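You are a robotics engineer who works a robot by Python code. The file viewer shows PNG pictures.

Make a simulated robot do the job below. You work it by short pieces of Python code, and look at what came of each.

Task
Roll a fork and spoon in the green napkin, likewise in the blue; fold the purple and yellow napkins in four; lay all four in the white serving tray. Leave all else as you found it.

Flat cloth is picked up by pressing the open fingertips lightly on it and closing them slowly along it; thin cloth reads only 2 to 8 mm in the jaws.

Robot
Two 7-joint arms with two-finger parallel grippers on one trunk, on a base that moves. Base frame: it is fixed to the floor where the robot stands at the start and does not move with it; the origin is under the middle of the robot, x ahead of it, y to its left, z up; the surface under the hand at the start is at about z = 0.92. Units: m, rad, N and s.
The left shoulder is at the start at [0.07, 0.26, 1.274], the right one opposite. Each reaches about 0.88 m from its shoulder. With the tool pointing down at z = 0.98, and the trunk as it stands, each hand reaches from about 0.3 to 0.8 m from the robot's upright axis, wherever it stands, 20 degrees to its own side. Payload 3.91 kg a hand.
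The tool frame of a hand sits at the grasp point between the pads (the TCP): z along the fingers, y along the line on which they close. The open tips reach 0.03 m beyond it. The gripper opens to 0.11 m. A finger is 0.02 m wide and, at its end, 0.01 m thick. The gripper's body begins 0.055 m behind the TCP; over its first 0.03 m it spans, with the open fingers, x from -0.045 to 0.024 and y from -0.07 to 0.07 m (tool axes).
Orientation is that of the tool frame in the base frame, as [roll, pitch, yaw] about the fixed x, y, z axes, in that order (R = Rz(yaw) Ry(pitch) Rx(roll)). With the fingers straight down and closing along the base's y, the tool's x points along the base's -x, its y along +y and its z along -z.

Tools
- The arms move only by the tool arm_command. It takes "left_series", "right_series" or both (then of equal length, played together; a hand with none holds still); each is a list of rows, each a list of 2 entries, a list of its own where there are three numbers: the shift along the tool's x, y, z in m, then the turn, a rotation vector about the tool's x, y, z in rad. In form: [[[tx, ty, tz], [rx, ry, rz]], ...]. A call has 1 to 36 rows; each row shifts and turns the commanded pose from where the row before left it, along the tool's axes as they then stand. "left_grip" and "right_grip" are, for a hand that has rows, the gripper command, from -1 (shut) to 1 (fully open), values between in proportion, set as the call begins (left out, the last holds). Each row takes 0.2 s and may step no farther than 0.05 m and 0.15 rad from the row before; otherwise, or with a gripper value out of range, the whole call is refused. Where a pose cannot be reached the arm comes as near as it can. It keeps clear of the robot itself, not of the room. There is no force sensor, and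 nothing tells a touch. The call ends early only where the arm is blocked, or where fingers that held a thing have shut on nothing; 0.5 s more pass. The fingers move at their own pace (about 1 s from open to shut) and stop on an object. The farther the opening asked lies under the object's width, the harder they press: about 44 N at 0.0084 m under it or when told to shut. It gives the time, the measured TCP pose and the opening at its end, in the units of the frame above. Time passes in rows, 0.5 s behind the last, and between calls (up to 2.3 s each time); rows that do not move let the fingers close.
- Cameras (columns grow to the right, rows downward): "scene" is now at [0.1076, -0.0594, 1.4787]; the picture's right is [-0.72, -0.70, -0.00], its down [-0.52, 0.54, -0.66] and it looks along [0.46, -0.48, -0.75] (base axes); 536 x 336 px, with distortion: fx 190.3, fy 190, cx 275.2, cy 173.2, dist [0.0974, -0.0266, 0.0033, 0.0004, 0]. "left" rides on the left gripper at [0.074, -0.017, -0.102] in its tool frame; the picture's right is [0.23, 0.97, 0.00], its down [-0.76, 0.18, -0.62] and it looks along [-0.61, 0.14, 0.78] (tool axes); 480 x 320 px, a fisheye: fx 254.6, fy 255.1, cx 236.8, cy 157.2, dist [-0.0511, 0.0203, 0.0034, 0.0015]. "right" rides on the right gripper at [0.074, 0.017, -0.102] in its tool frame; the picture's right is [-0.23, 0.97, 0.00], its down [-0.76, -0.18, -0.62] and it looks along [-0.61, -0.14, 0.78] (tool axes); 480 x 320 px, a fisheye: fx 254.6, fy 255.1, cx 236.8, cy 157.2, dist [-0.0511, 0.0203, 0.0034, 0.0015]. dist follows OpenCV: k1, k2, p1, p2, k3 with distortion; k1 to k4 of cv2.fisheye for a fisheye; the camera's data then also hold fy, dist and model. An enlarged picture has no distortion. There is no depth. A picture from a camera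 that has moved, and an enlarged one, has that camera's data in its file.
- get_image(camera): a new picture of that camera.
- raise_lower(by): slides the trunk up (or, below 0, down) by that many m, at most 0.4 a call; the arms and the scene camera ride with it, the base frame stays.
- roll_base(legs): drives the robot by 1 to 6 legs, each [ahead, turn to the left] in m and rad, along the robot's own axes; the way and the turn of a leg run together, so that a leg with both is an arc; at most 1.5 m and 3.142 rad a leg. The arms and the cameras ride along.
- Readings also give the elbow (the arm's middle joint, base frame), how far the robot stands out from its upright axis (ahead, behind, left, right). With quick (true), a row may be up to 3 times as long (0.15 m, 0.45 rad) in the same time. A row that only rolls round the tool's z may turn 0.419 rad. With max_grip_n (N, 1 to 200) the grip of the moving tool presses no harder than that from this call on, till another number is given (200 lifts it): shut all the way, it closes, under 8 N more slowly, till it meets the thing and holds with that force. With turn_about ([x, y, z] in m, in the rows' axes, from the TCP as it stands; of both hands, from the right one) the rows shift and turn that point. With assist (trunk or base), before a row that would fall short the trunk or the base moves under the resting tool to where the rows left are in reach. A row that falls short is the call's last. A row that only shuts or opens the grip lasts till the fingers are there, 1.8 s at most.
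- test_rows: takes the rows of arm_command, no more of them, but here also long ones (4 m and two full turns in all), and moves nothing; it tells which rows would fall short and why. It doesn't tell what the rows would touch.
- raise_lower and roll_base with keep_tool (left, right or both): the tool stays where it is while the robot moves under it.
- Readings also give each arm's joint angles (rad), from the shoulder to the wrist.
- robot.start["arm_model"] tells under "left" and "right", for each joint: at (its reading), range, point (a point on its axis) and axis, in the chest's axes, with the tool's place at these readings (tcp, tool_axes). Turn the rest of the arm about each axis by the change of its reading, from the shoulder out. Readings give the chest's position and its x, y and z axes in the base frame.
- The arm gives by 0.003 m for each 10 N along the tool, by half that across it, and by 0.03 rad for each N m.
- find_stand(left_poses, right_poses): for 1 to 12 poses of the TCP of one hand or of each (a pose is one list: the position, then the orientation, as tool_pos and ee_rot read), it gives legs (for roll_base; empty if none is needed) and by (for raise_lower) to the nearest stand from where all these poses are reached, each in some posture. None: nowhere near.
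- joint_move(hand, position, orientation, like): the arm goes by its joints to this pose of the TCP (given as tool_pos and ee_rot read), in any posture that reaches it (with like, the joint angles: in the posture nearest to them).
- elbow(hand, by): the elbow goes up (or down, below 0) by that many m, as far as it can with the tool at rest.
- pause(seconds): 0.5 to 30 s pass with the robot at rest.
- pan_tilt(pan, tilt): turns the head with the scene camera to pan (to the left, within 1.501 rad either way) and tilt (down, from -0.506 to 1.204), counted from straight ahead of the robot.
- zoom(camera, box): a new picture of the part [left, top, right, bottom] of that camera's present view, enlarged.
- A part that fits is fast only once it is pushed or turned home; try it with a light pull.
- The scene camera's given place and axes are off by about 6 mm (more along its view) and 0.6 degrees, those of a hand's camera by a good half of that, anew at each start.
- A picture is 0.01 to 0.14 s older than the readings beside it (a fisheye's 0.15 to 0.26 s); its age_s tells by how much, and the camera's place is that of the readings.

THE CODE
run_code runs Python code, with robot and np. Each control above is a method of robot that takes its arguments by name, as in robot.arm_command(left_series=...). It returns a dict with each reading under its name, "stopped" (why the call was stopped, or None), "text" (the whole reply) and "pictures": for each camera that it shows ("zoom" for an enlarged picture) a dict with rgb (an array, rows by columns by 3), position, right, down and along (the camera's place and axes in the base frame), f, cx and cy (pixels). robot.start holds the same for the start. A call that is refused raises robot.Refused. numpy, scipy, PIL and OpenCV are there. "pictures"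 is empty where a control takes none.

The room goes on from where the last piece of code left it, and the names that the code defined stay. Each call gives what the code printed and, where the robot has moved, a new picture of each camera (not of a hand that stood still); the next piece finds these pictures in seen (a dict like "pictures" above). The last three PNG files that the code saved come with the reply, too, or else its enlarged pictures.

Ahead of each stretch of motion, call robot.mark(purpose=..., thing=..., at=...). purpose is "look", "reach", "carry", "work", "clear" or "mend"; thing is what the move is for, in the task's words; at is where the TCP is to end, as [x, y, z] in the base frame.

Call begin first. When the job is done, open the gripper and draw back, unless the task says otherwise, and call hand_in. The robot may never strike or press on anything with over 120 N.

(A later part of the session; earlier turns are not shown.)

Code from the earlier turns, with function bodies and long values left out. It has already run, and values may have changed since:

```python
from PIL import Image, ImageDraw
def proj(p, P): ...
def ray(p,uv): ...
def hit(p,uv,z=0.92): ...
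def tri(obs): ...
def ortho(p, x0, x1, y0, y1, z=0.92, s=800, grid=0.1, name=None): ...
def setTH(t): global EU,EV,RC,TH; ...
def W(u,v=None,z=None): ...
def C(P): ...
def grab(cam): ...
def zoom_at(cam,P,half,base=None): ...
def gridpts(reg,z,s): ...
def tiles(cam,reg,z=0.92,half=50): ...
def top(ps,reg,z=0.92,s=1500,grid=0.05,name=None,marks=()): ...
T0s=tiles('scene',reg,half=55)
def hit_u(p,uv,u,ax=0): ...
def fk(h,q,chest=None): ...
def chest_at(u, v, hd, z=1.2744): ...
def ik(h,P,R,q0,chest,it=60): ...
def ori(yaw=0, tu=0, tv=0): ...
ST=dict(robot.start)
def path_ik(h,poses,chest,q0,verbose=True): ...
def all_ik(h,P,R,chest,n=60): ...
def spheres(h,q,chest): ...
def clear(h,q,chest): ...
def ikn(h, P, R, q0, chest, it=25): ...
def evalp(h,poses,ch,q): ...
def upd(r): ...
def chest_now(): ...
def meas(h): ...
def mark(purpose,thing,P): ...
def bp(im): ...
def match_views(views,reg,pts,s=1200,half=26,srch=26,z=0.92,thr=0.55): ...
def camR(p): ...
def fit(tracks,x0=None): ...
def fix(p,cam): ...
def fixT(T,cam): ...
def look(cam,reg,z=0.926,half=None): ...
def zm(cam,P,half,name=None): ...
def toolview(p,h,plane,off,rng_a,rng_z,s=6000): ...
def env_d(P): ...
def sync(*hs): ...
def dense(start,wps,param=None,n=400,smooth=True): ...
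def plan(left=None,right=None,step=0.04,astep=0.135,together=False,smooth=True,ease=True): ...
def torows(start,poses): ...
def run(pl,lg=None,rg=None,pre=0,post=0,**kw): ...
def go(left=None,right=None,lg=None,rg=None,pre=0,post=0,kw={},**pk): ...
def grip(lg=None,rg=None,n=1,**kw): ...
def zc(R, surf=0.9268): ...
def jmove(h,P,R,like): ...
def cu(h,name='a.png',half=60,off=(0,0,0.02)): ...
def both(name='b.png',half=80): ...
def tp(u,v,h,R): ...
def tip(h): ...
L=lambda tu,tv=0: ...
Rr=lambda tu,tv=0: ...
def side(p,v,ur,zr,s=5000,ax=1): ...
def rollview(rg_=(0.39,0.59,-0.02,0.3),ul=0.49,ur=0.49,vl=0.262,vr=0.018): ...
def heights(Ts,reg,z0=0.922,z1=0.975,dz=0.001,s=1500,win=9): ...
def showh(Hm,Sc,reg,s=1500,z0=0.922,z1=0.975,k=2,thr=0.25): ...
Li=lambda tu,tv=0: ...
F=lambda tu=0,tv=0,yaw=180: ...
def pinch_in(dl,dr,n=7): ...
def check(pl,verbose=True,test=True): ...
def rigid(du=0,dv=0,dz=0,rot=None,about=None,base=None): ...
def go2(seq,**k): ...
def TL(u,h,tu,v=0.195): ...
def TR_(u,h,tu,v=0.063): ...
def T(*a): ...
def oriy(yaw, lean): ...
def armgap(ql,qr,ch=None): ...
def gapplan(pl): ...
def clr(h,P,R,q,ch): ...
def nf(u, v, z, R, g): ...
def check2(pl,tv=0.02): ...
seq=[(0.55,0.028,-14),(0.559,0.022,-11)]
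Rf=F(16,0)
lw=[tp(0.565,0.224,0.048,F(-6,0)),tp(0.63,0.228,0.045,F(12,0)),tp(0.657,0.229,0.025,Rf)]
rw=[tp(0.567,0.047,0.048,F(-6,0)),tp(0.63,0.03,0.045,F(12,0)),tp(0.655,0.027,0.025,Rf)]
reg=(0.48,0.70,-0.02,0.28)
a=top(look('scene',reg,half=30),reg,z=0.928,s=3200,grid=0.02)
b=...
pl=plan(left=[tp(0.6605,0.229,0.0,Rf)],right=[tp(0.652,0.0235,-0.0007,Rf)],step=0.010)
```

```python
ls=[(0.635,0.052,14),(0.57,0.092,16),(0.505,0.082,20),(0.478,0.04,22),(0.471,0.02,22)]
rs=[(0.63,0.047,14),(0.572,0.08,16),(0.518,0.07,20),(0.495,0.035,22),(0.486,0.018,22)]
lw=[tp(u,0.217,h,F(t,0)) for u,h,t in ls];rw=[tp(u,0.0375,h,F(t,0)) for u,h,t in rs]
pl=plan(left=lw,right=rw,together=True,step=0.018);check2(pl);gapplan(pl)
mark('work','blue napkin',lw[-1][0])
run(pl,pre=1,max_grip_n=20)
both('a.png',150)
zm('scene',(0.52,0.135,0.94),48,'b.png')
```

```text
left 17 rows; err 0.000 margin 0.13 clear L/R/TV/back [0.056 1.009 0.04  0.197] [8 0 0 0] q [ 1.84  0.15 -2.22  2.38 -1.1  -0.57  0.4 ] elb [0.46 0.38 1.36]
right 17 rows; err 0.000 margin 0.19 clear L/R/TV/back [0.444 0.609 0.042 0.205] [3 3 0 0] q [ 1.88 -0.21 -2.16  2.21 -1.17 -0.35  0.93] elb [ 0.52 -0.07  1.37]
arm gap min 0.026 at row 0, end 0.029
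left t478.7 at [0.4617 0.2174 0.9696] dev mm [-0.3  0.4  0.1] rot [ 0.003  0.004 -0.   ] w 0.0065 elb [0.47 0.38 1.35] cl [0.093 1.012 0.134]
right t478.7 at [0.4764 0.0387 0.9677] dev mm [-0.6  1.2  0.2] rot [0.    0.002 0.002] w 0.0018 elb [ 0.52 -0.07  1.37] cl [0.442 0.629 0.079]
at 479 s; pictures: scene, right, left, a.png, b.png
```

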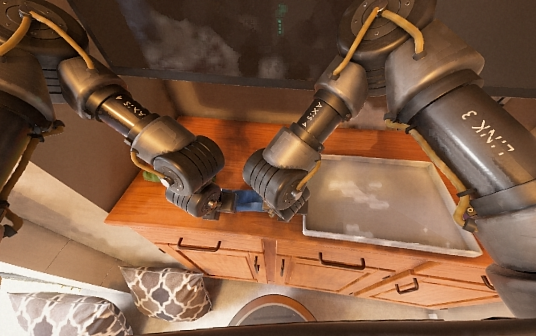

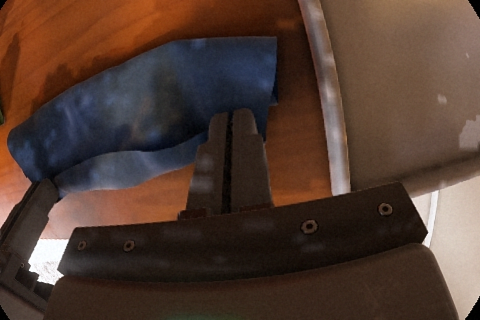

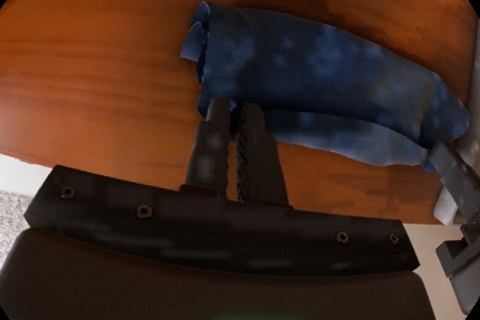

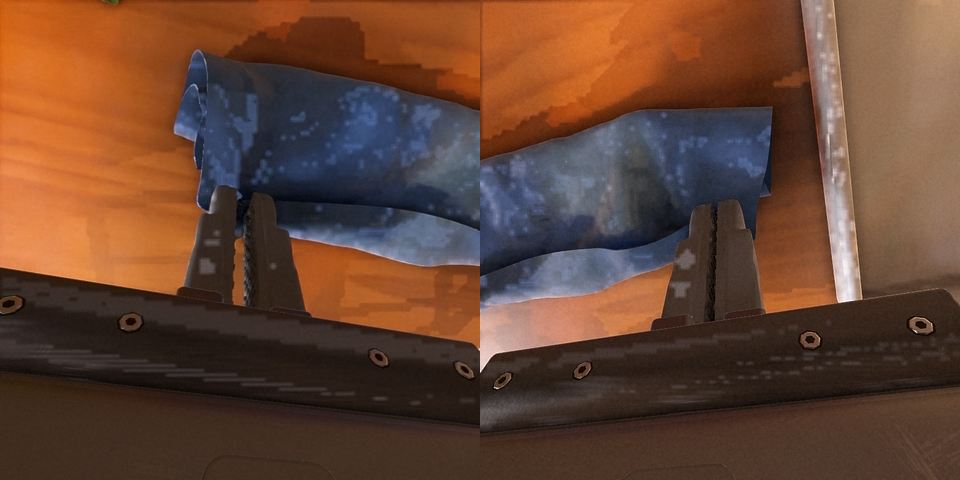

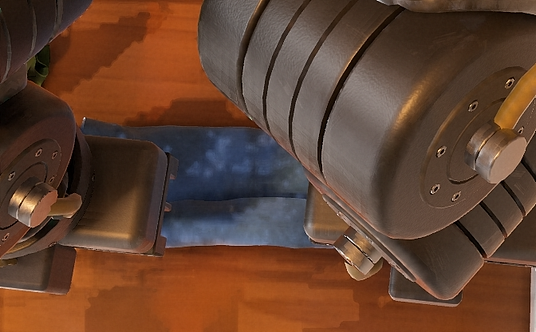

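```python
reg=(0.43,0.60,-0.02,0.28)
pL=look('left',(0.44,0.58,0.12,0.27),half=70);pR=look('right',(0.44,0.58,-0.01,0.14),half=70)
print(np.round(C(pL[0]['position']),3),np.round(C(pR[0]['position']),3))
Image.fromarray(np.vstack([top(p,reg,z=0.938,s=3200,grid=0.02) for p in(pL,pR)])).save('a.png')
```

```text
[0.492 0.232 1.091] [0.508 0.02  1.092]
at 479 s; pictures: a.png
```

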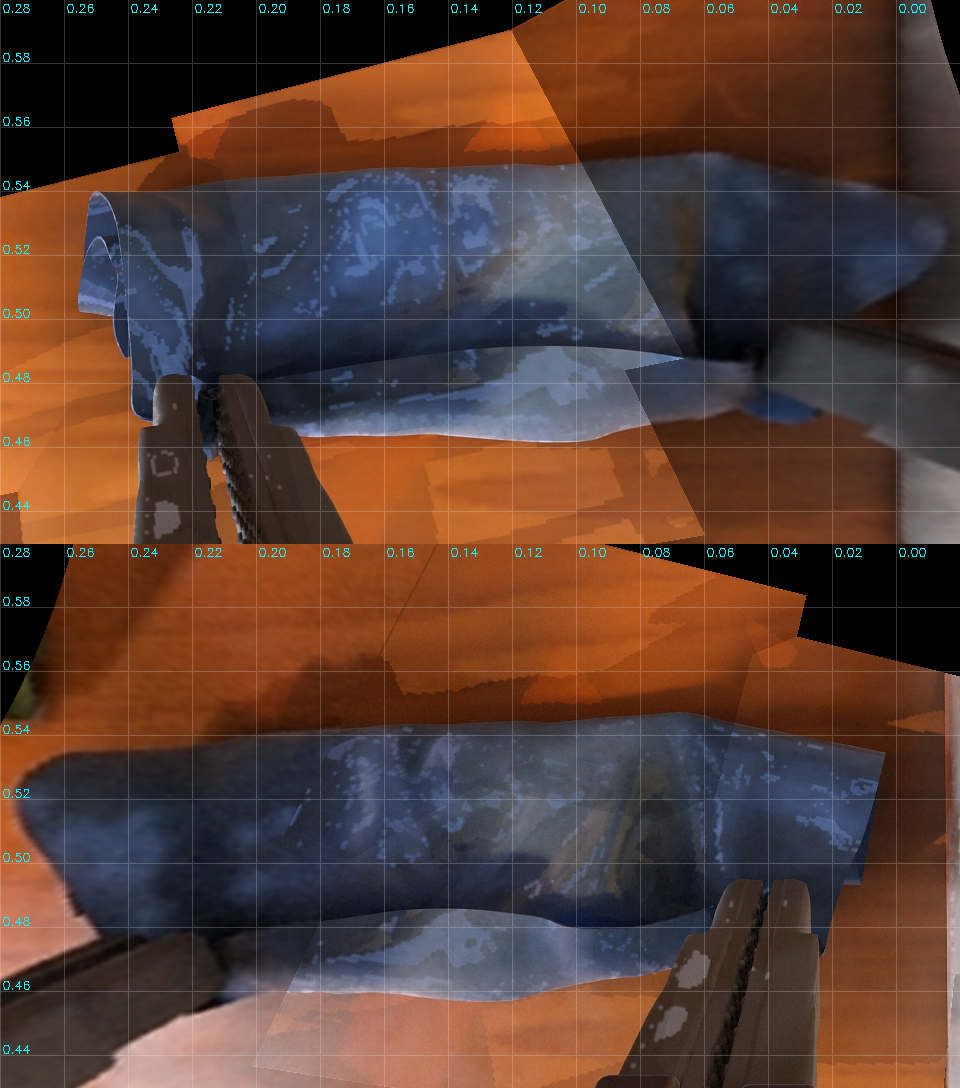

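```python
grip(0.024,0.022,n=3)
lw=[tp(0.462,0.218,0.052,F(18,0)),tp(0.49,0.24,0.07,ori(225,6,2)),tp(0.515,0.252,0.06,L(0,3))]
rw=[tp(0.477,0.037,0.05,F(18,0)),tp(0.495,0.02,0.07,ori(135,6,0)),tp(0.513,0.01,0.06,Rr(0,0))]
pl=plan(left=lw,right=rw,together=True,step=0.022,astep=0.145);check2(pl);gapplan(pl)
mark('reach','blue napkin roll',lw[-1][0])
run({h:p[:3] for h,p in pl.items()})
run({h:p[3:] for h,p in pl.items()},lg=0.06,rg=0.064)
reg=(0.42,0.58,-0.02,0.28)
a=top(look('scene',reg,half=30),reg,z=0.935,s=3200,grid=0.02)
b=top(look('left',(0.43,0.57,0.17,0.27),half=70)+look('right',(0.43,0.57,-0.01,0.09),half=70),reg,z=0.935,s=3200,grid=0.02)
Image.fromarray(np.vstack([a,b])).save('a.png')
Image.fromarray(np.hstack([zm('left',(0.505,0.245,0.935),50)['rgb'],zm('right',(0.505,0.015,0.935),50)['rgb']])).save('b.png')
```

```text
left t480.0 at [0.4617 0.2171 0.9696] dev mm [-0.3  0.1  0.1] rot [ 0.003  0.004 -0.   ] w 0.0235 elb [0.47 0.38 1.35] cl [0.093 1.011 0.134]
right t480.0 at [0.4767 0.0386 0.9676] dev mm [-0.3  1.1  0.1] rot [0.    0.002 0.002] w 0.0218 elb [ 0.52 -0.07  1.36] cl [0.443 0.628 0.079]
left 14 rows; err 0.000 margin 0.10 clear L/R/TV/back [0.047 1.011 0.108 0.331] [13  0 13 13] q [ 1.93  0.3  -2.13  1.99 -1.08  0.14  1.48] elb [0.44 0.43 1.39]
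right 14 rows; err 0.000 margin 0.21 clear L/R/TV/back [0.443 0.596 0.054 0.296] [ 2 13 13 13] q [ 1.92  0.14 -2.06  2.04 -1.03  0.12  2.  ] elb [ 0.55 -0.19  1.39]
arm gap min 0.029 at row 0, end 0.115
left t481.3 at [0.4561 0.2191 1.0074] dev mm [-0.1 -0.4  0.3] rot [ 0.002 -0.002 -0.001] w 0.0235 elb [0.45 0.4  1.39] cl [0.081 1.011 0.149]
right t481.3 at [0.4701 0.037  1.006 ] dev mm [-0.6  1.1  0.5] rot [-0.002  0.003 -0.   ] w 0.0218 elb [ 0.52 -0.1   1.4 ] cl [0.442 0.628 0.076]
left t483.9 at [0.5147 0.2507 1.0115] dev mm [-0.3 -0.   0.3] rot [0.002 0.002 0.002] w 0.0595 elb [0.44 0.43 1.38] cl [0.042 1.051 0.108]
right t483.9 at [0.5127 0.0111 1.012 ] dev mm [-0.3  1.1  0.8] rot [-0.002  0.002 -0.004] w 0.0642 elb [ 0.55 -0.2   1.38] cl [0.487 0.59  0.048]
at 484 s; pictures: scene, right, left, a.png, b.png
```

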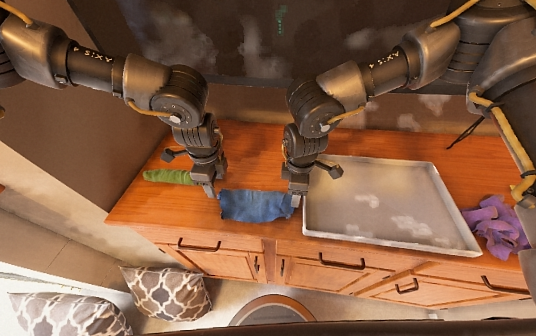

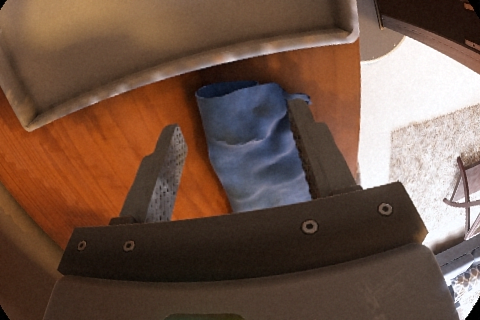

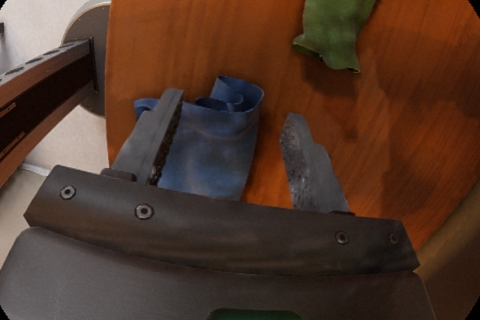

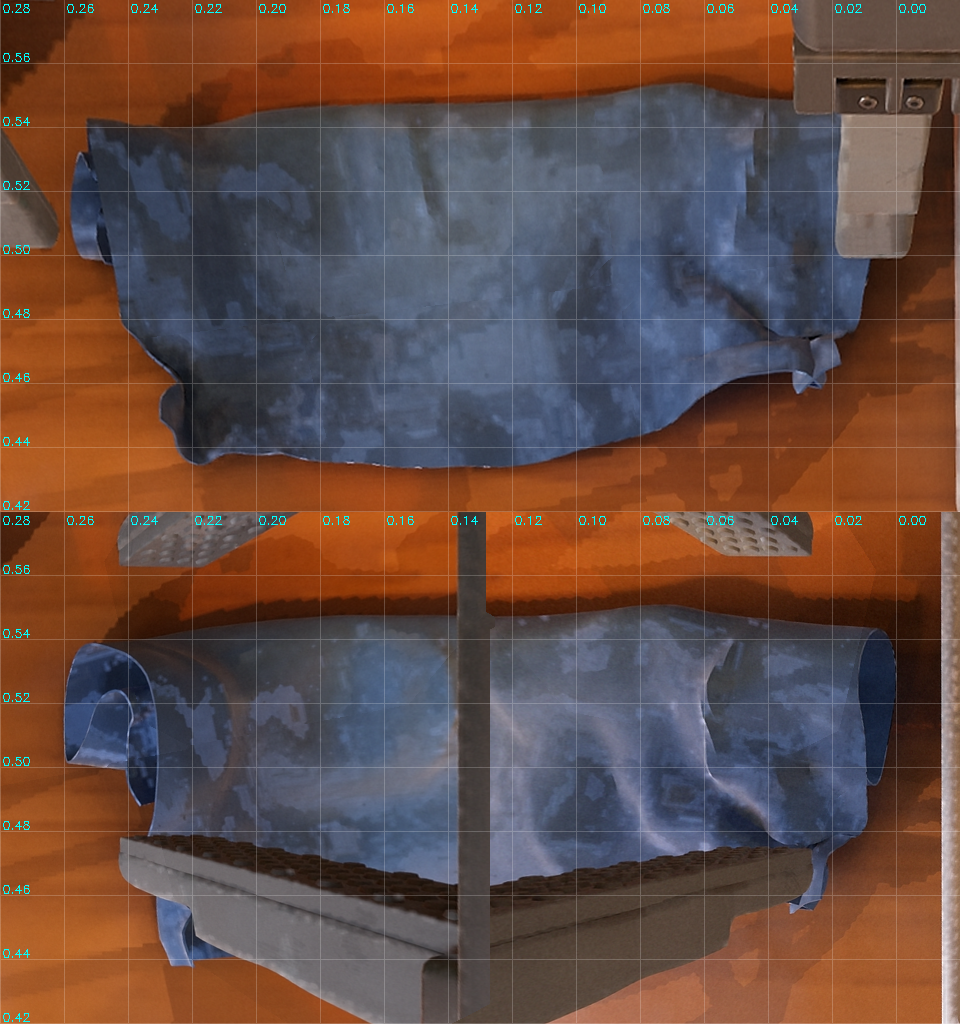

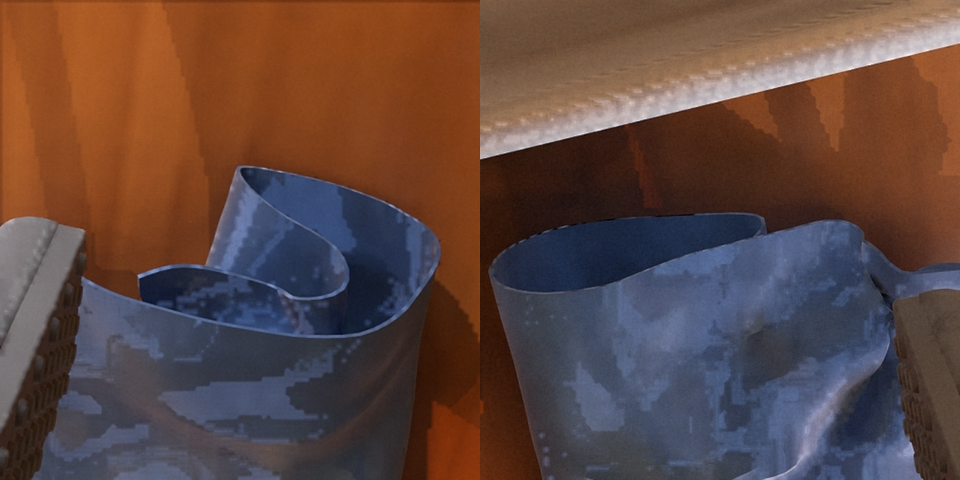

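```python
Rl=L(0,2);R_r=Rr(0,0)
pl=plan(left=[tp(0.518,0.2465,0.035,Rl),tp(0.518,0.2465,0.0,Rl)],right=[tp(0.5195,0.014,0.035,R_r),tp(0.5195,0.014,-0.0003,R_r)],step=0.016);check2(pl)
run(pl)
both('a.png',90)
```

```text
left 5 rows; err 0.000 margin 0.36 clear L/R/TV/back [0.045 1.05  0.108 0.328] [0 1 0 2] q [ 1.79  0.28 -2.14  1.92 -1.06  0.02  1.43] elb [0.45 0.43 1.34]
right 5 rows; err 0.000 margin 0.37 clear L/R/TV/back [0.485 0.593 0.041 0.283] [2 0 4 4] q [ 1.77  0.12 -2.09  1.95 -1.04  0.01  1.93] elb [ 0.56 -0.18  1.34]
left t485.4 at [0.5178 0.2455 0.9516] dev mm [-0.2 -0.1  0.4] rot [0.002 0.002 0.002] w 0.0595 elb [0.45 0.43 1.34] cl [0.047 1.051 0.109]
right t485.4 at [0.519  0.0153 0.9517] dev mm [-0.5  1.3  0.8] rot [-0.  0.  0.] w 0.0642 elb [ 0.56 -0.19  1.33] cl [0.484 0.601 0.04 ]
at 485 s; pictures: scene, right, left, a.png
```

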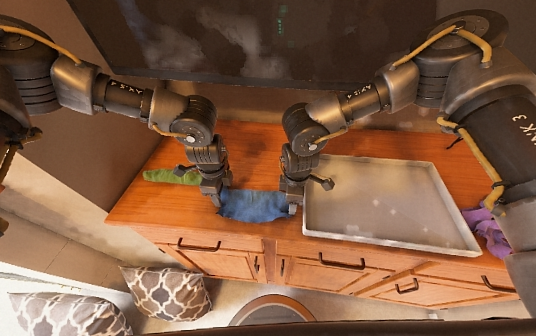

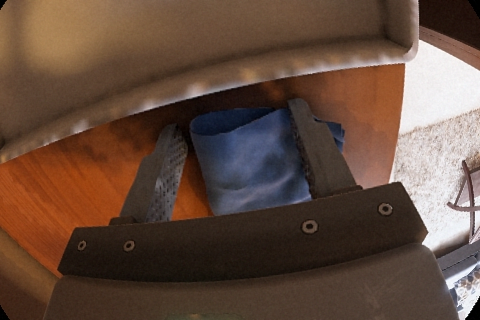

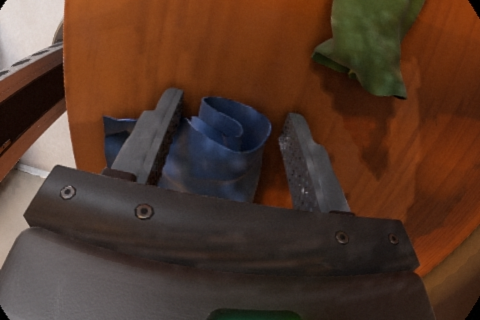

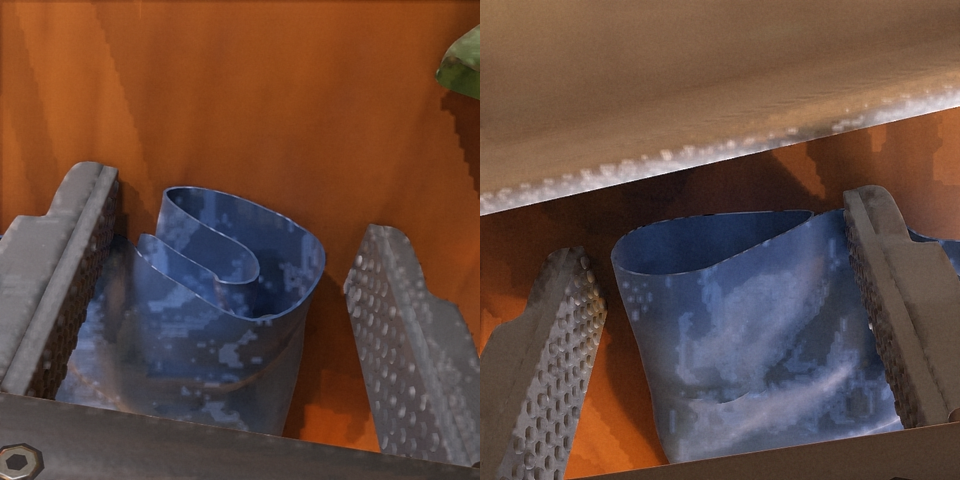

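```python
grip(0,0,n=8,max_grip_n=7)
assert min(ST['left_width'],ST['right_width'])>0.001
lw=[tp(0.521,0.2465,0.025,L(4,2))];rw=[tp(0.522,0.015,0.025,Rr(4,0))]
pl=plan(left=lw,right=rw,together=True,step=0.008);check2(pl)
mark('work','blue napkin roll',(0.485,0.335,0.953))
run(pl,pre=1,max_grip_n=28)
both('a.png',90)
zm('scene',(0.51,0.135,0.95),45,'b.png')
```

```text
left t491.2 at [0.5182 0.246  0.952 ] dev mm [0.2 0.4 0.8] rot [-0.002  0.002 -0.   ] w 0.0058 elb [0.45 0.43 1.34] cl [0.047 1.052 0.108]
right t491.2 at [0.5186 0.0152 0.9521] dev mm [-0.9  1.2  1.2] rot [ 0.002 -0.002  0.   ] w 0.0035 elb [ 0.56 -0.19  1.33] cl [0.484 0.601 0.04 ]
left 5 rows; err 0.000 margin 0.39 clear L/R/TV/back [0.043 1.051 0.11  0.328] [4 0 0 0] q [ 1.84  0.3  -2.12  2.   -1.08 -0.02  1.48] elb [0.45 0.43 1.36]
right 5 rows; err 0.000 margin 0.39 clear L/R/TV/back [0.484 0.602 0.041 0.283] [4 0 0 0] q [ 1.83  0.11 -2.07  2.01 -1.07 -0.02  2.  ] elb [ 0.55 -0.18  1.36]
left t493.2 at [0.5192 0.2455 0.9765] dev mm [-0.1 -0.2  0.4] rot [-0.004  0.003 -0.001] w 0.0039 elb [0.45 0.43 1.36] cl [0.043 1.052 0.123]
right t493.2 at [0.5199 0.016  0.977 ] dev mm [-0.4  1.   0.9] rot [-0.  0.  0.] w 0.0031 elb [ 0.56 -0.19  1.35] cl [0.483 0.603 0.044]
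at 493 s; pictures: scene, right, left, a.png, b.png
```

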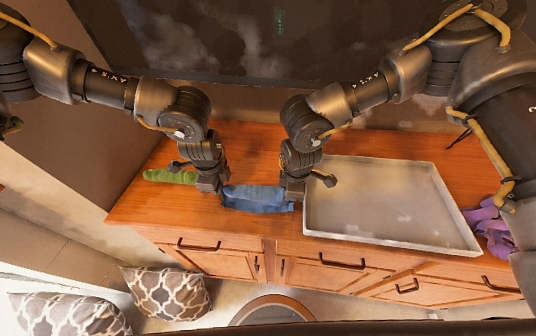

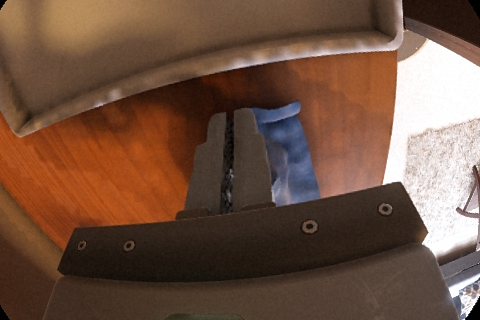

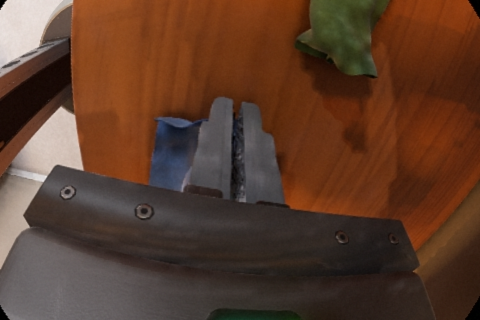

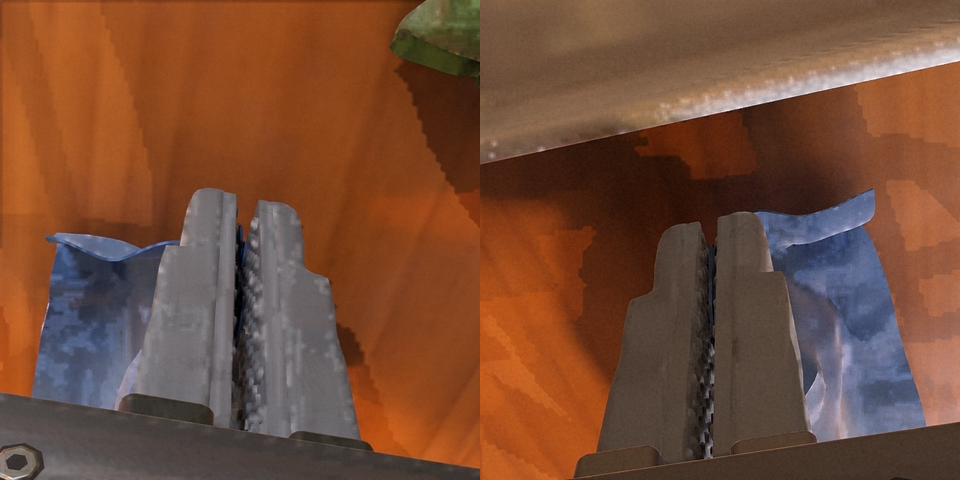

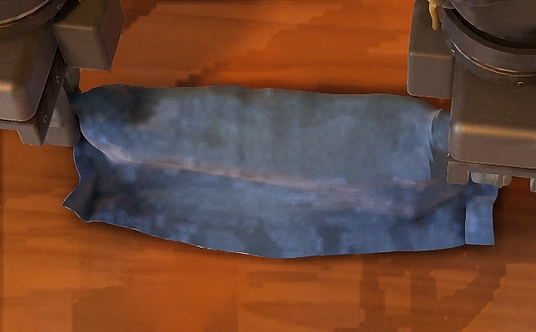

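```python
print(meas('left'),meas('right'))
```

```text
(array([0.51920859, 0.24550864, 0.9765    ]), array([[ 1.71894435e-04,  9.97783159e-01,  6.65487637e-02],
       [ 9.99519524e-01, -2.23411230e-03,  3.09148911e-02],
       [ 3.09950351e-02,  6.65114745e-02, -9.97304132e-01]])) (array([0.51989145, 0.01598047, 0.977     ]), array([[ 4.20676513e-04, -9.97579320e-01,  6.95364866e-02],
       [-9.99999912e-01, -4.19658227e-04,  2.92523693e-05],
       [-6.93889390e-18, -6.95364927e-02, -9.97579408e-01]]))
at 493 s; pictures: none, as the robot has not moved
```

```python
p=grab('scene');Image.fromarray(p['rgb']).resize((1072,672)).save('s.png')
zm('scene',(0.52,0.15,0.94),70,'z.png')
both()
```

```text
at 493 s; pictures: s.png, z.png, b.png
```

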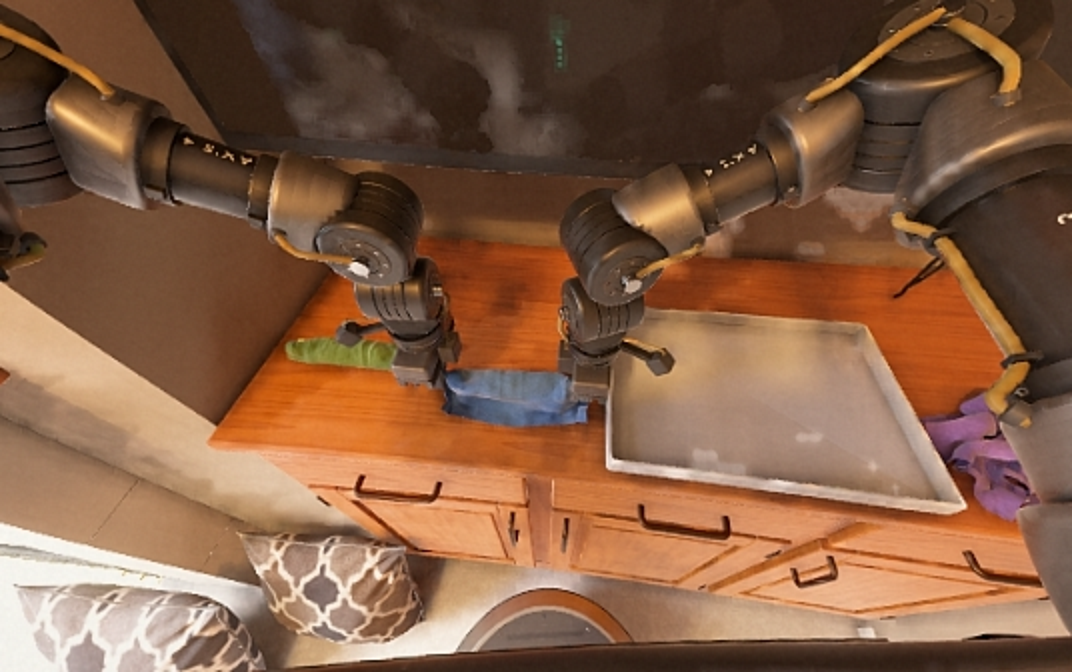

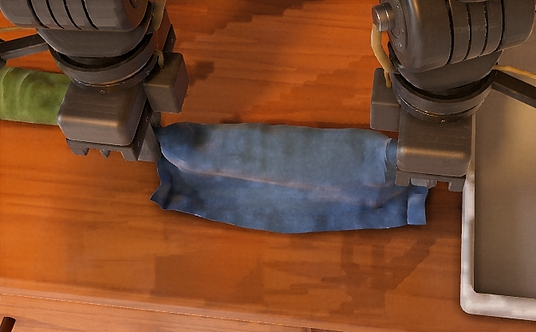

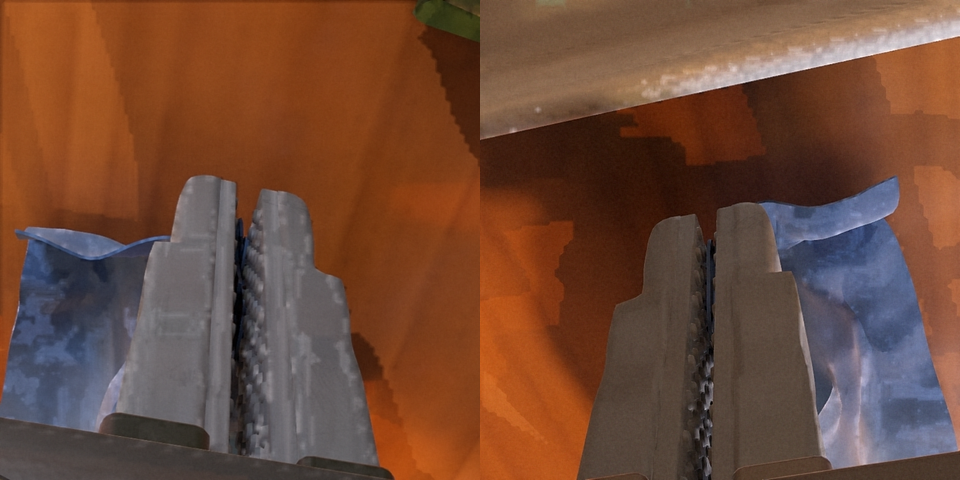

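```python
vl,vr=0.2465,0.015
def two(u,h,tu,tvl=2,dv=0): return tp(u,vl+dv,h,L(tu,tvl)),tp(u,vr+dv,h,Rr(tu,0))
wp=[two(0.545,0.068,18),two(0.645,0.078,42),two(0.648,0.052,42)]
pl=plan([w[0] for w in wp],[w[1] for w in wp],step=0.014,together=True)
check2(pl);print(len(pl['left']))
```

```text
left 13 rows; err 0.000 margin 0.37 clear L/R/TV/back [0.032 1.051 0.098 0.272] [12  4  9 12] q [ 1.75  0.33 -2.09  1.98 -1.   -0.75  1.4 ] elb [0.45 0.45 1.32]
right 13 rows; err 0.000 margin 0.24 clear L/R/TV/back [0.461 0.605 0.047 0.273] [12  0  0 12] q [ 1.87 -0.05 -2.26  1.98 -1.22 -0.6   2.21] elb [ 0.54 -0.12  1.37]
13
at 493 s; pictures: scene
```

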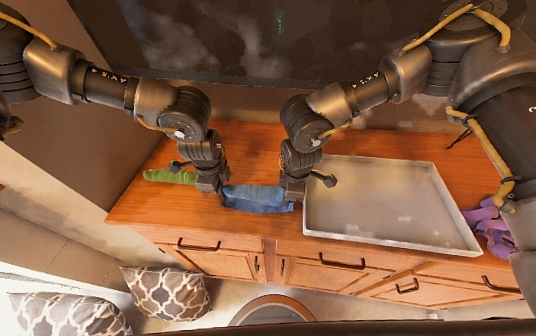

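```python
mark('work','blue napkin roll',wp[-1][1][0])
run(pl)
zm('scene',(0.6,0.13,0.95),70,'z.png');both()
```

```text
left t496.2 at [0.632  0.2452 0.9969] dev mm [ 0.  -0.5 -0.1] rot [-0.004  0.002 -0.001] w 0.0037 elb [0.45 0.44 1.34] cl [0.039 1.052 0.12 ]
right t496.2 at [0.6314 0.0161 0.9975] dev mm [-0.6  1.1  0.5] rot [0.004 0.    0.001] w 0.003 elb [ 0.54 -0.13  1.36] cl [0.461 0.625 0.056]
at 496 s; pictures: scene, right, left, z.png, b.png
```

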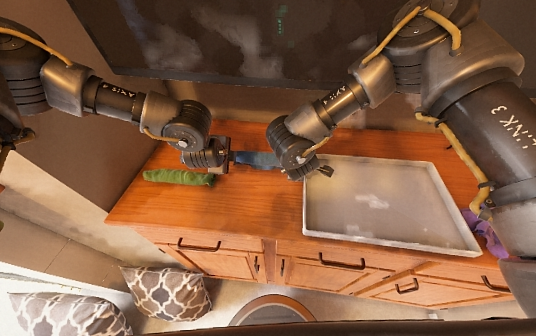

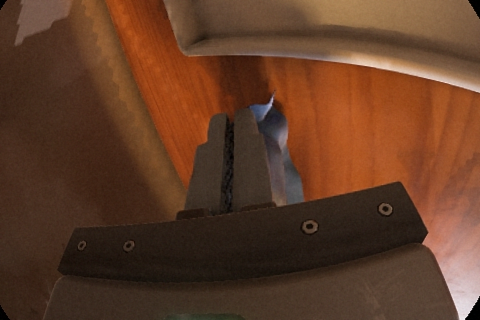

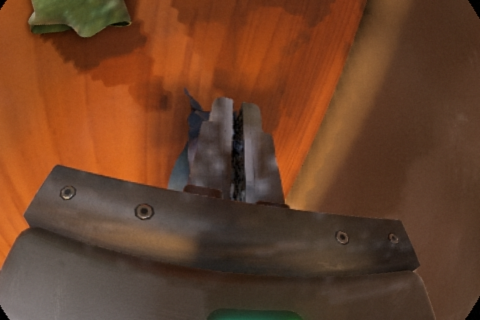

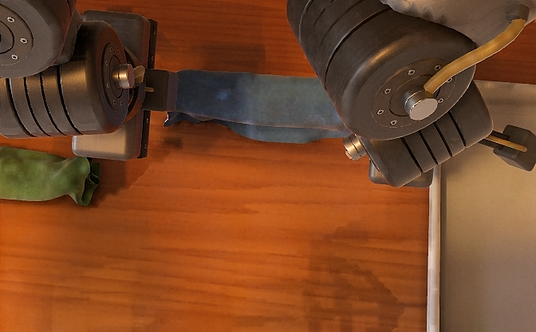

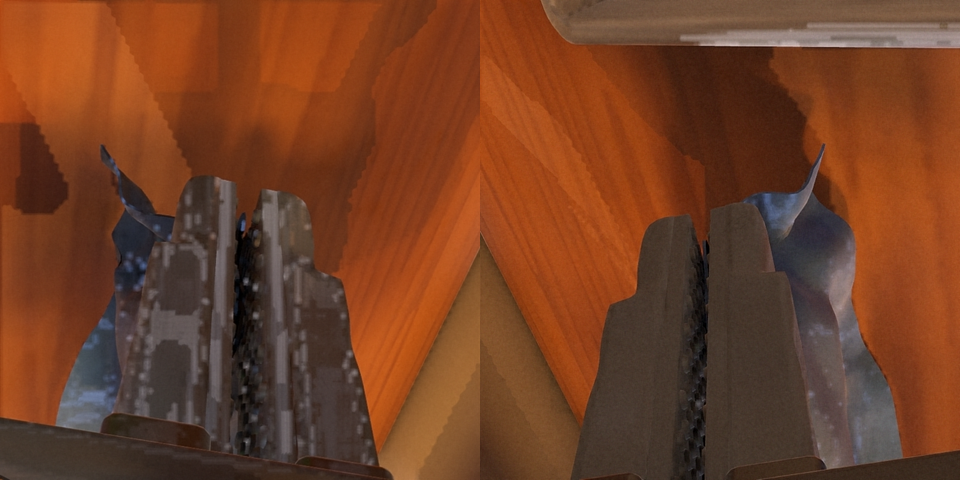

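```python
wp=[two(0.644,0.044,42),two(0.615,0.026,42),two(0.584,0.013,38)]
pl=plan([w[0] for w in wp],[w[1] for w in wp],step=0.012,together=True)
check2(pl);run(pl)
zm('scene',(0.6,0.13,0.95),70,'z.png');both()
```

```text
left 8 rows; err 0.000 margin 0.35 clear L/R/TV/back [0.032 1.05  0.121 0.274] [3 7 0 0] q [ 1.68  0.31 -2.13  2.12 -1.12 -0.83  1.61] elb [0.45 0.44 1.3 ]
right 8 rows; err 0.000 margin 0.17 clear L/R/TV/back [0.453 0.626 0.057 0.275] [6 0 0 0] q [ 1.81 -0.16 -2.3   2.09 -1.29 -0.61  2.45] elb [ 0.53 -0.08  1.34]
left t498.3 at [0.5702 0.2457 0.959 ] dev mm [ 0.9  0.  -0.1] rot [-0.002  0.004 -0.004] w 0.0037 elb [0.46 0.43 1.32] cl [0.047 1.052 0.143]
right t498.3 at [0.5691 0.0157 0.9594] dev mm [-0.1  0.7  0.3] rot [0.005 0.002 0.   ] w 0.003 elb [ 0.53 -0.08  1.34] cl [0.453 0.628 0.067]
at 498 s; pictures: scene, right, left, z.png, b.png
```

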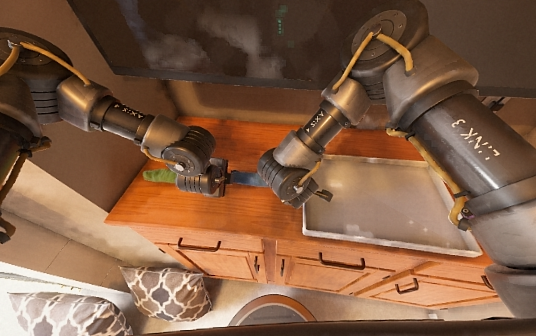

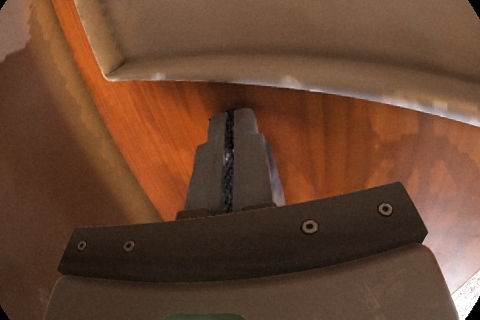

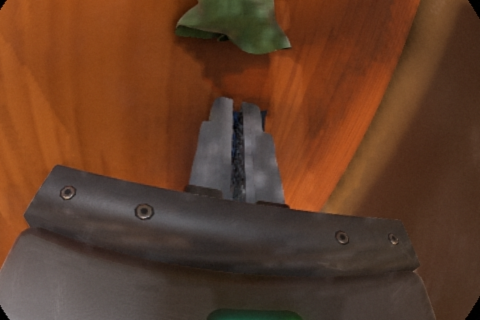

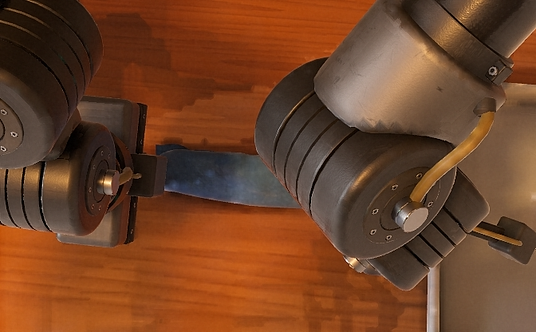

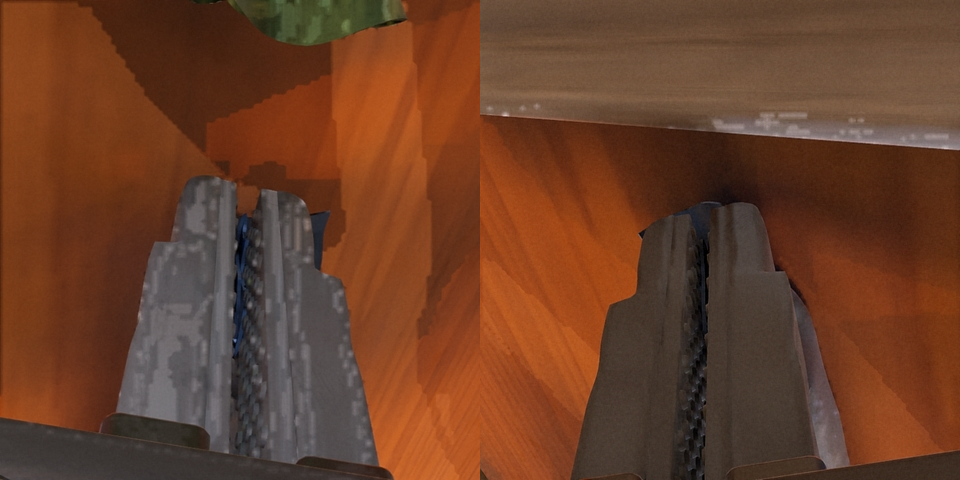

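```python
wl=[tp(0.56,vl,0.006,L(16,2)),tp(0.515,vl+0.005,0.005,L(8,5)),tp(0.488,vl+0.035,0.005,L(8,10)),tp(0.485,vl+0.088,0.006,L(8,16))]
wr=[tp(0.56,vr,0.006,Rr(16,0)),tp(0.515,vr+0.005,0.005,Rr(8,2)),tp(0.488,vr+0.035,0.005,Rr(6,5)),tp(0.485,vr+0.088,0.005,Rr(5,8))]
pl=plan(wl,wr,step=0.016,together=True)
check2(pl);print(gapplan(pl))
```

```text
left 13 rows; err 0.000 margin 0.27 clear L/R/TV/back [0.038 1.039 0.124 0.316] [2 6 3 2] q [ 1.85  0.31 -2.28  2.16 -1.19 -0.23  1.62] elb [0.45 0.44 1.36]
right 13 rows; err 0.000 margin 0.23 clear L/R/TV/back [0.421 0.61  0.044 0.286] [12  5  6  6] q [ 1.74 -0.04 -2.01  1.96 -1.02 -0.15  2.1 ] elb [ 0.55 -0.12  1.33]
arm gap min 0.076 at row 12, end 0.076
None
at 498 s; pictures: scene
```

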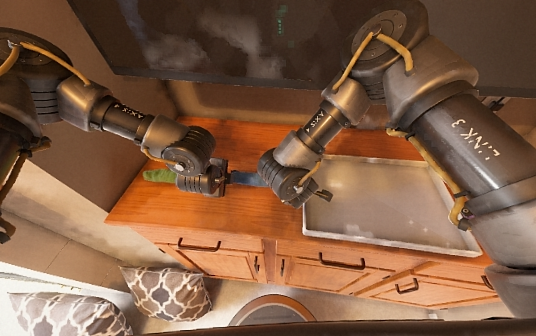

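```python
mark('carry','blue napkin roll',wr[-1][0])
run(pl)
zm('scene',(0.52,0.22,0.95),70,'z.png');both()
```

```text
left t501.5 at [0.4822 0.3279 0.9566] dev mm [ 0.5 -0.   0.6] rot [-0.004 -0.     0.003] w 0.0036 elb [0.45 0.44 1.35] cl [0.036 1.07  0.155]
right t501.5 at [0.4819 0.1011 0.9563] dev mm [-1.   1.4  0.4] rot [-0.001 -0.001 -0.003] w 0.003 elb [ 0.55 -0.12  1.33] cl [0.419 0.627 0.054]
at 502 s; pictures: scene, right, left, z.png, b.png
```

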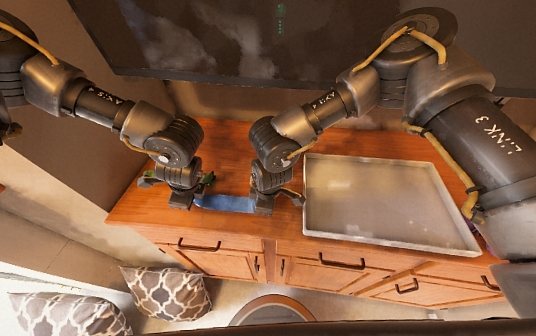

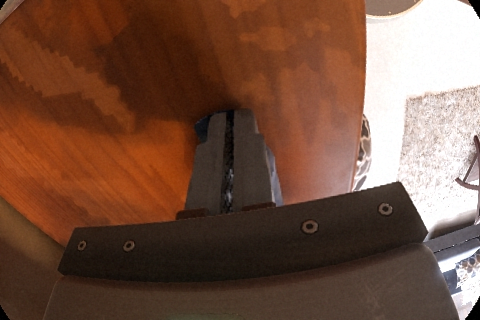

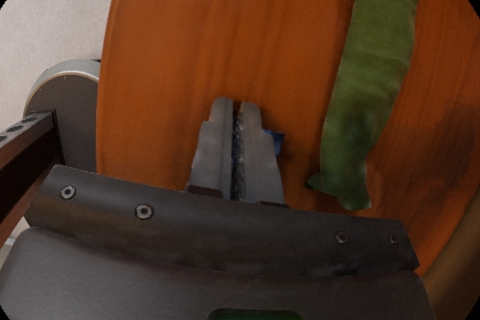

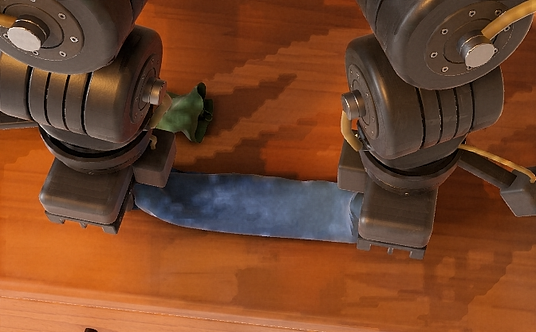

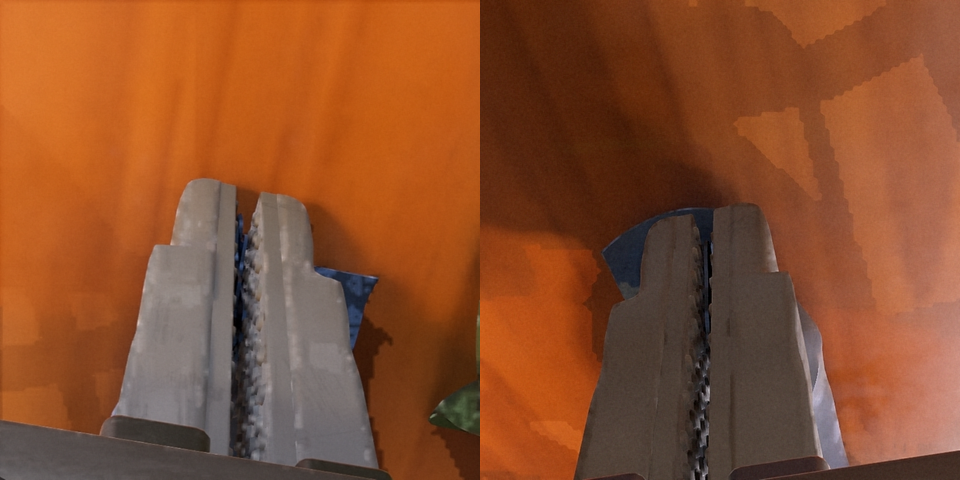

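```python
wl=[tp(0.485,0.362,0.012,L(8,18)),tp(0.485,0.40,0.07,L(8,26)),tp(0.485,0.425,0.135,L(8,32))]
pl=plan(wl,None,step=0.025)
check2(pl)
mark('clear','blue napkin roll',wl[-1][0])
run(pl,lg=0.032,pre=3)
zm('scene',(0.52,0.27,0.95),70,'z.png')
pl=plan(None,[tp(0.485,0.20,0.005,Rr(5,13)),tp(0.485,0.295,0.0055,Rr(5,18))],step=0.02)
check2(pl);print(gapplan(pl))
```

```text
left 8 rows; err 0.000 margin 0.15 clear L/R/TV/back [0.023 1.077 0.148 0.374] [1 0 7 7] q [ 2.19  0.3  -2.4   2.25 -1.31 -0.01  1.56] elb [0.4  0.43 1.47]
left t504.5 at [0.4824 0.4123 1.0826] dev mm [ 0.6 -0.   0.3] rot [-0.002  0.004 -0.002] w 0.0316 elb [0.4  0.44 1.46] cl [0.04  1.087 0.147]
right 11 rows; err 0.000 margin 0.05 clear L/R/TV/back [0.246 0.628 0.053 0.295] [10  0  0  0] q [ 1.6  -0.35 -1.87  1.38 -1.   -0.1   1.89] elb [ 0.5  -0.01  1.28]
arm gap min -0.002 at row 10, end -0.002
None
at 504 s; pictures: scene, left, z.png
```

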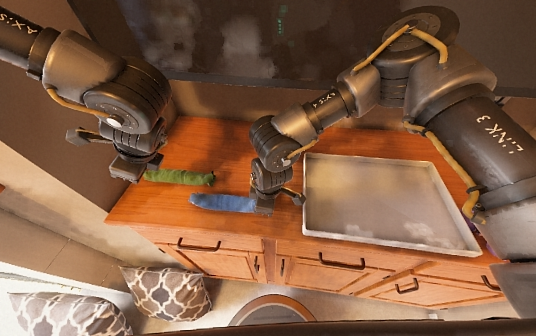

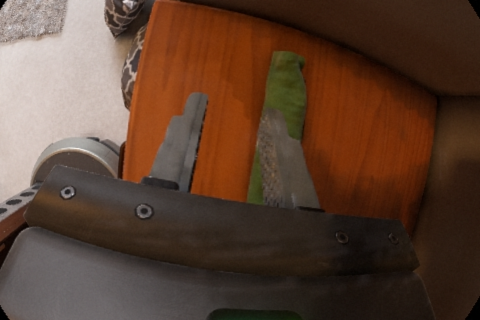

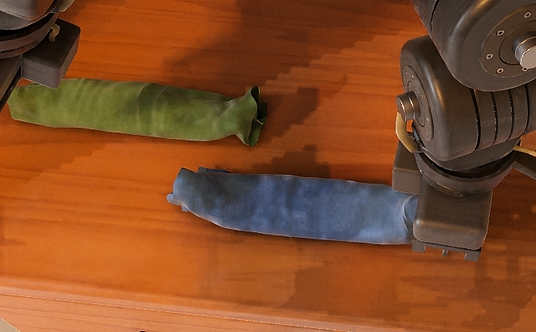

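```python
for tv in (18,22,26):
  for tu in (5,10):
    pl=plan(None,[tp(0.485,0.20,0.005,Rr(5,tv*0.7)),tp(0.485,0.293,0.0058,Rr(tu,tv))],step=0.02)
    print(tv,tu);check(pl);gapplan(pl)
```

```text
18 5
right 11 rows; err 0.000 margin 0.06 clear L/R/TV/back [0.248 0.628 0.054 0.296] [10  0  0  0] q [ 1.6  -0.34 -1.87  1.39 -1.   -0.1   1.9 ] elb [ 0.5  -0.02  1.28]
arm gap min -0.000 at row 10, end -0.000
18 10
right 11 rows; err 0.000 margin 0.04 clear L/R/TV/back [0.247 0.628 0.054 0.296] [10  0  0  0] q [ 1.6  -0.36 -1.88  1.43 -1.03 -0.21  1.94] elb [ 0.5  -0.01  1.28]
arm gap min -0.003 at row 10, end -0.003
22 5
right 11 rows; err 0.000 margin 0.11 clear L/R/TV/back [0.254 0.627 0.053 0.295] [10  0  0  0] q [ 1.57 -0.29 -1.85  1.46 -0.95 -0.17  1.88] elb [ 0.51 -0.03  1.27]
arm gap min 0.019 at row 10, end 0.019
22 10
right 11 rows; err 0.000 margin 0.09 clear L/R/TV/back [0.253 0.627 0.053 0.295] [10  0  0  0] q [ 1.58 -0.31 -1.86  1.5  -0.98 -0.28  1.93] elb [ 0.51 -0.03  1.27]
arm gap min 0.015 at row 10, end 0.015
26 5
right 11 rows; err 0.000 margin 0.16 clear L/R/TV/back [0.26  0.627 0.053 0.295] [10  0  0  0] q [ 1.54 -0.24 -1.84  1.51 -0.9  -0.24  1.86] elb [ 0.52 -0.05  1.26]
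arm gap min 0.038 at row 10, end 0.038
26 10
right 11 rows; err 0.000 margin 0.14 clear L/R/TV/back [0.259 0.627 0.053 0.295] [10  0  0  0] q [ 1.55 -0.26 -1.85  1.55 -0.93 -0.35  1.9 ] elb [ 0.52 -0.04  1.26]
arm gap min 0.033 at row 10, end 0.033
at 504 s; pictures: scene
```

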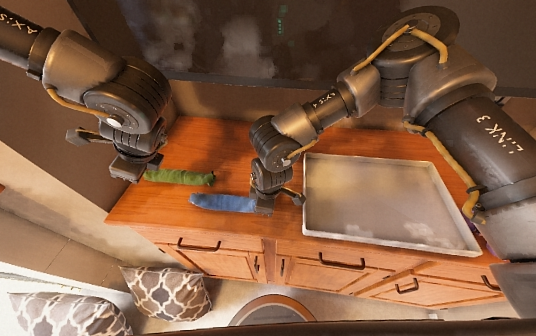

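```python
wr=[tp(0.485,0.20,0.0055,Rr(5,15)),tp(0.485,0.293,0.0062,Rr(5,22))]
pl=plan(None,wr,step=0.018)
check2(pl);mark('carry','blue napkin roll',wr[-1][0]);run(pl)
zm('scene',(0.52,0.40,0.95),55,'z.png');both()
```

```text
right 12 rows; err 0.000 margin 0.11 clear L/R/TV/back [0.254 0.627 0.053 0.295] [11  0  0  0] q [ 1.57 -0.29 -1.85  1.46 -0.95 -0.17  1.88] elb [ 0.52 -0.03  1.27]
right t507.5 at [0.4824 0.2854 0.9565] dev mm [-0.5  1.3  0.9] rot [ 0.001 -0.005 -0.003] w 0.003 elb [ 0.51 -0.02  1.29] cl [0.252 0.628 0.091]
at 507 s; pictures: scene, right, z.png, b.png
```

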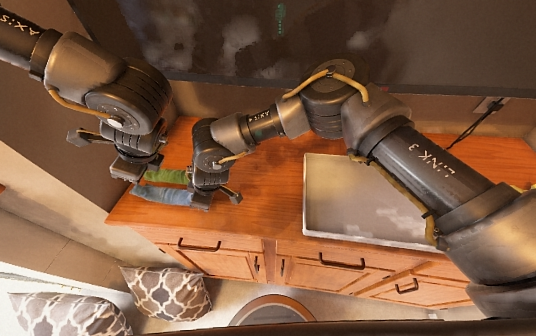

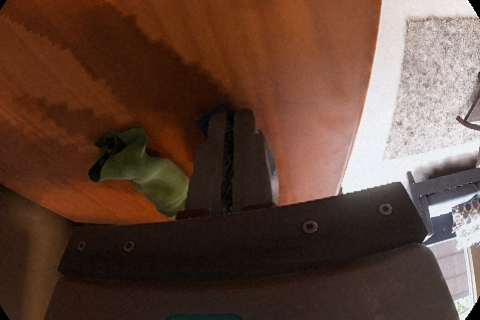

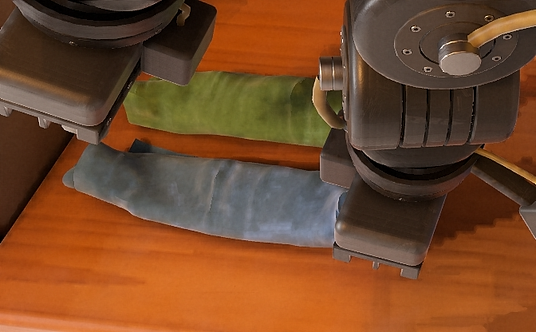

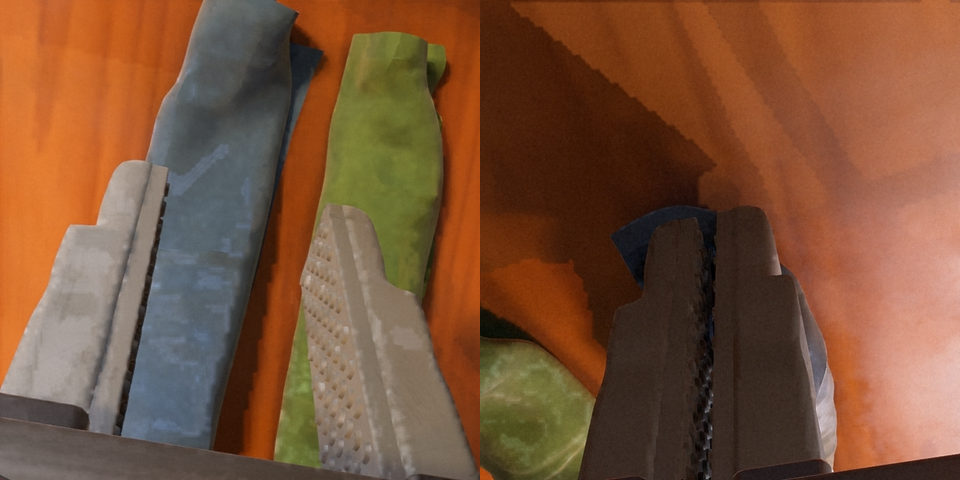

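```python
top(T0s,(0.38,0.80,-0.90,-0.42),z=0.935,s=1800,name='a.png')
for k in ['Z1','Z2','Z3','Za','Zb','Zc','Zd','Ze','Zf']:
    p=globals()[k];print(k,np.round(C(p['position']),2),np.round(RC.T@np.array(p['along']),2),p['f'])
```

```text
Z1 [ 0.45 -0.32  1.24] [ 0.61  0.12 -0.78] 240.6
Z2 [ 0.45 -0.32  1.24] [ 0.61  0.12 -0.78] 376.4
Z3 [ 0.12 -0.01  1.48] [ 0.62 -0.25 -0.75] 851.9
Za [0.1  0.09 1.49] [ 0.47  0.56 -0.68] 272.9
Zb [0.1  0.09 1.49] [ 0.47  0.56 -0.68] 341.8
Zc [ 0.45 -0.32  1.24] [ 0.61  0.12 -0.78] 219.4
Zd [ 0.45 -0.32  1.24] [ 0.61  0.12 -0.78] 244.9
Ze [0.37 0.12 1.23] [ 0.5   0.38 -0.78] 244.9
Zf [ 0.45 -0.32  1.24] [ 0.61  0.12 -0.78] 245.2
at 507 s; pictures: a.png
```

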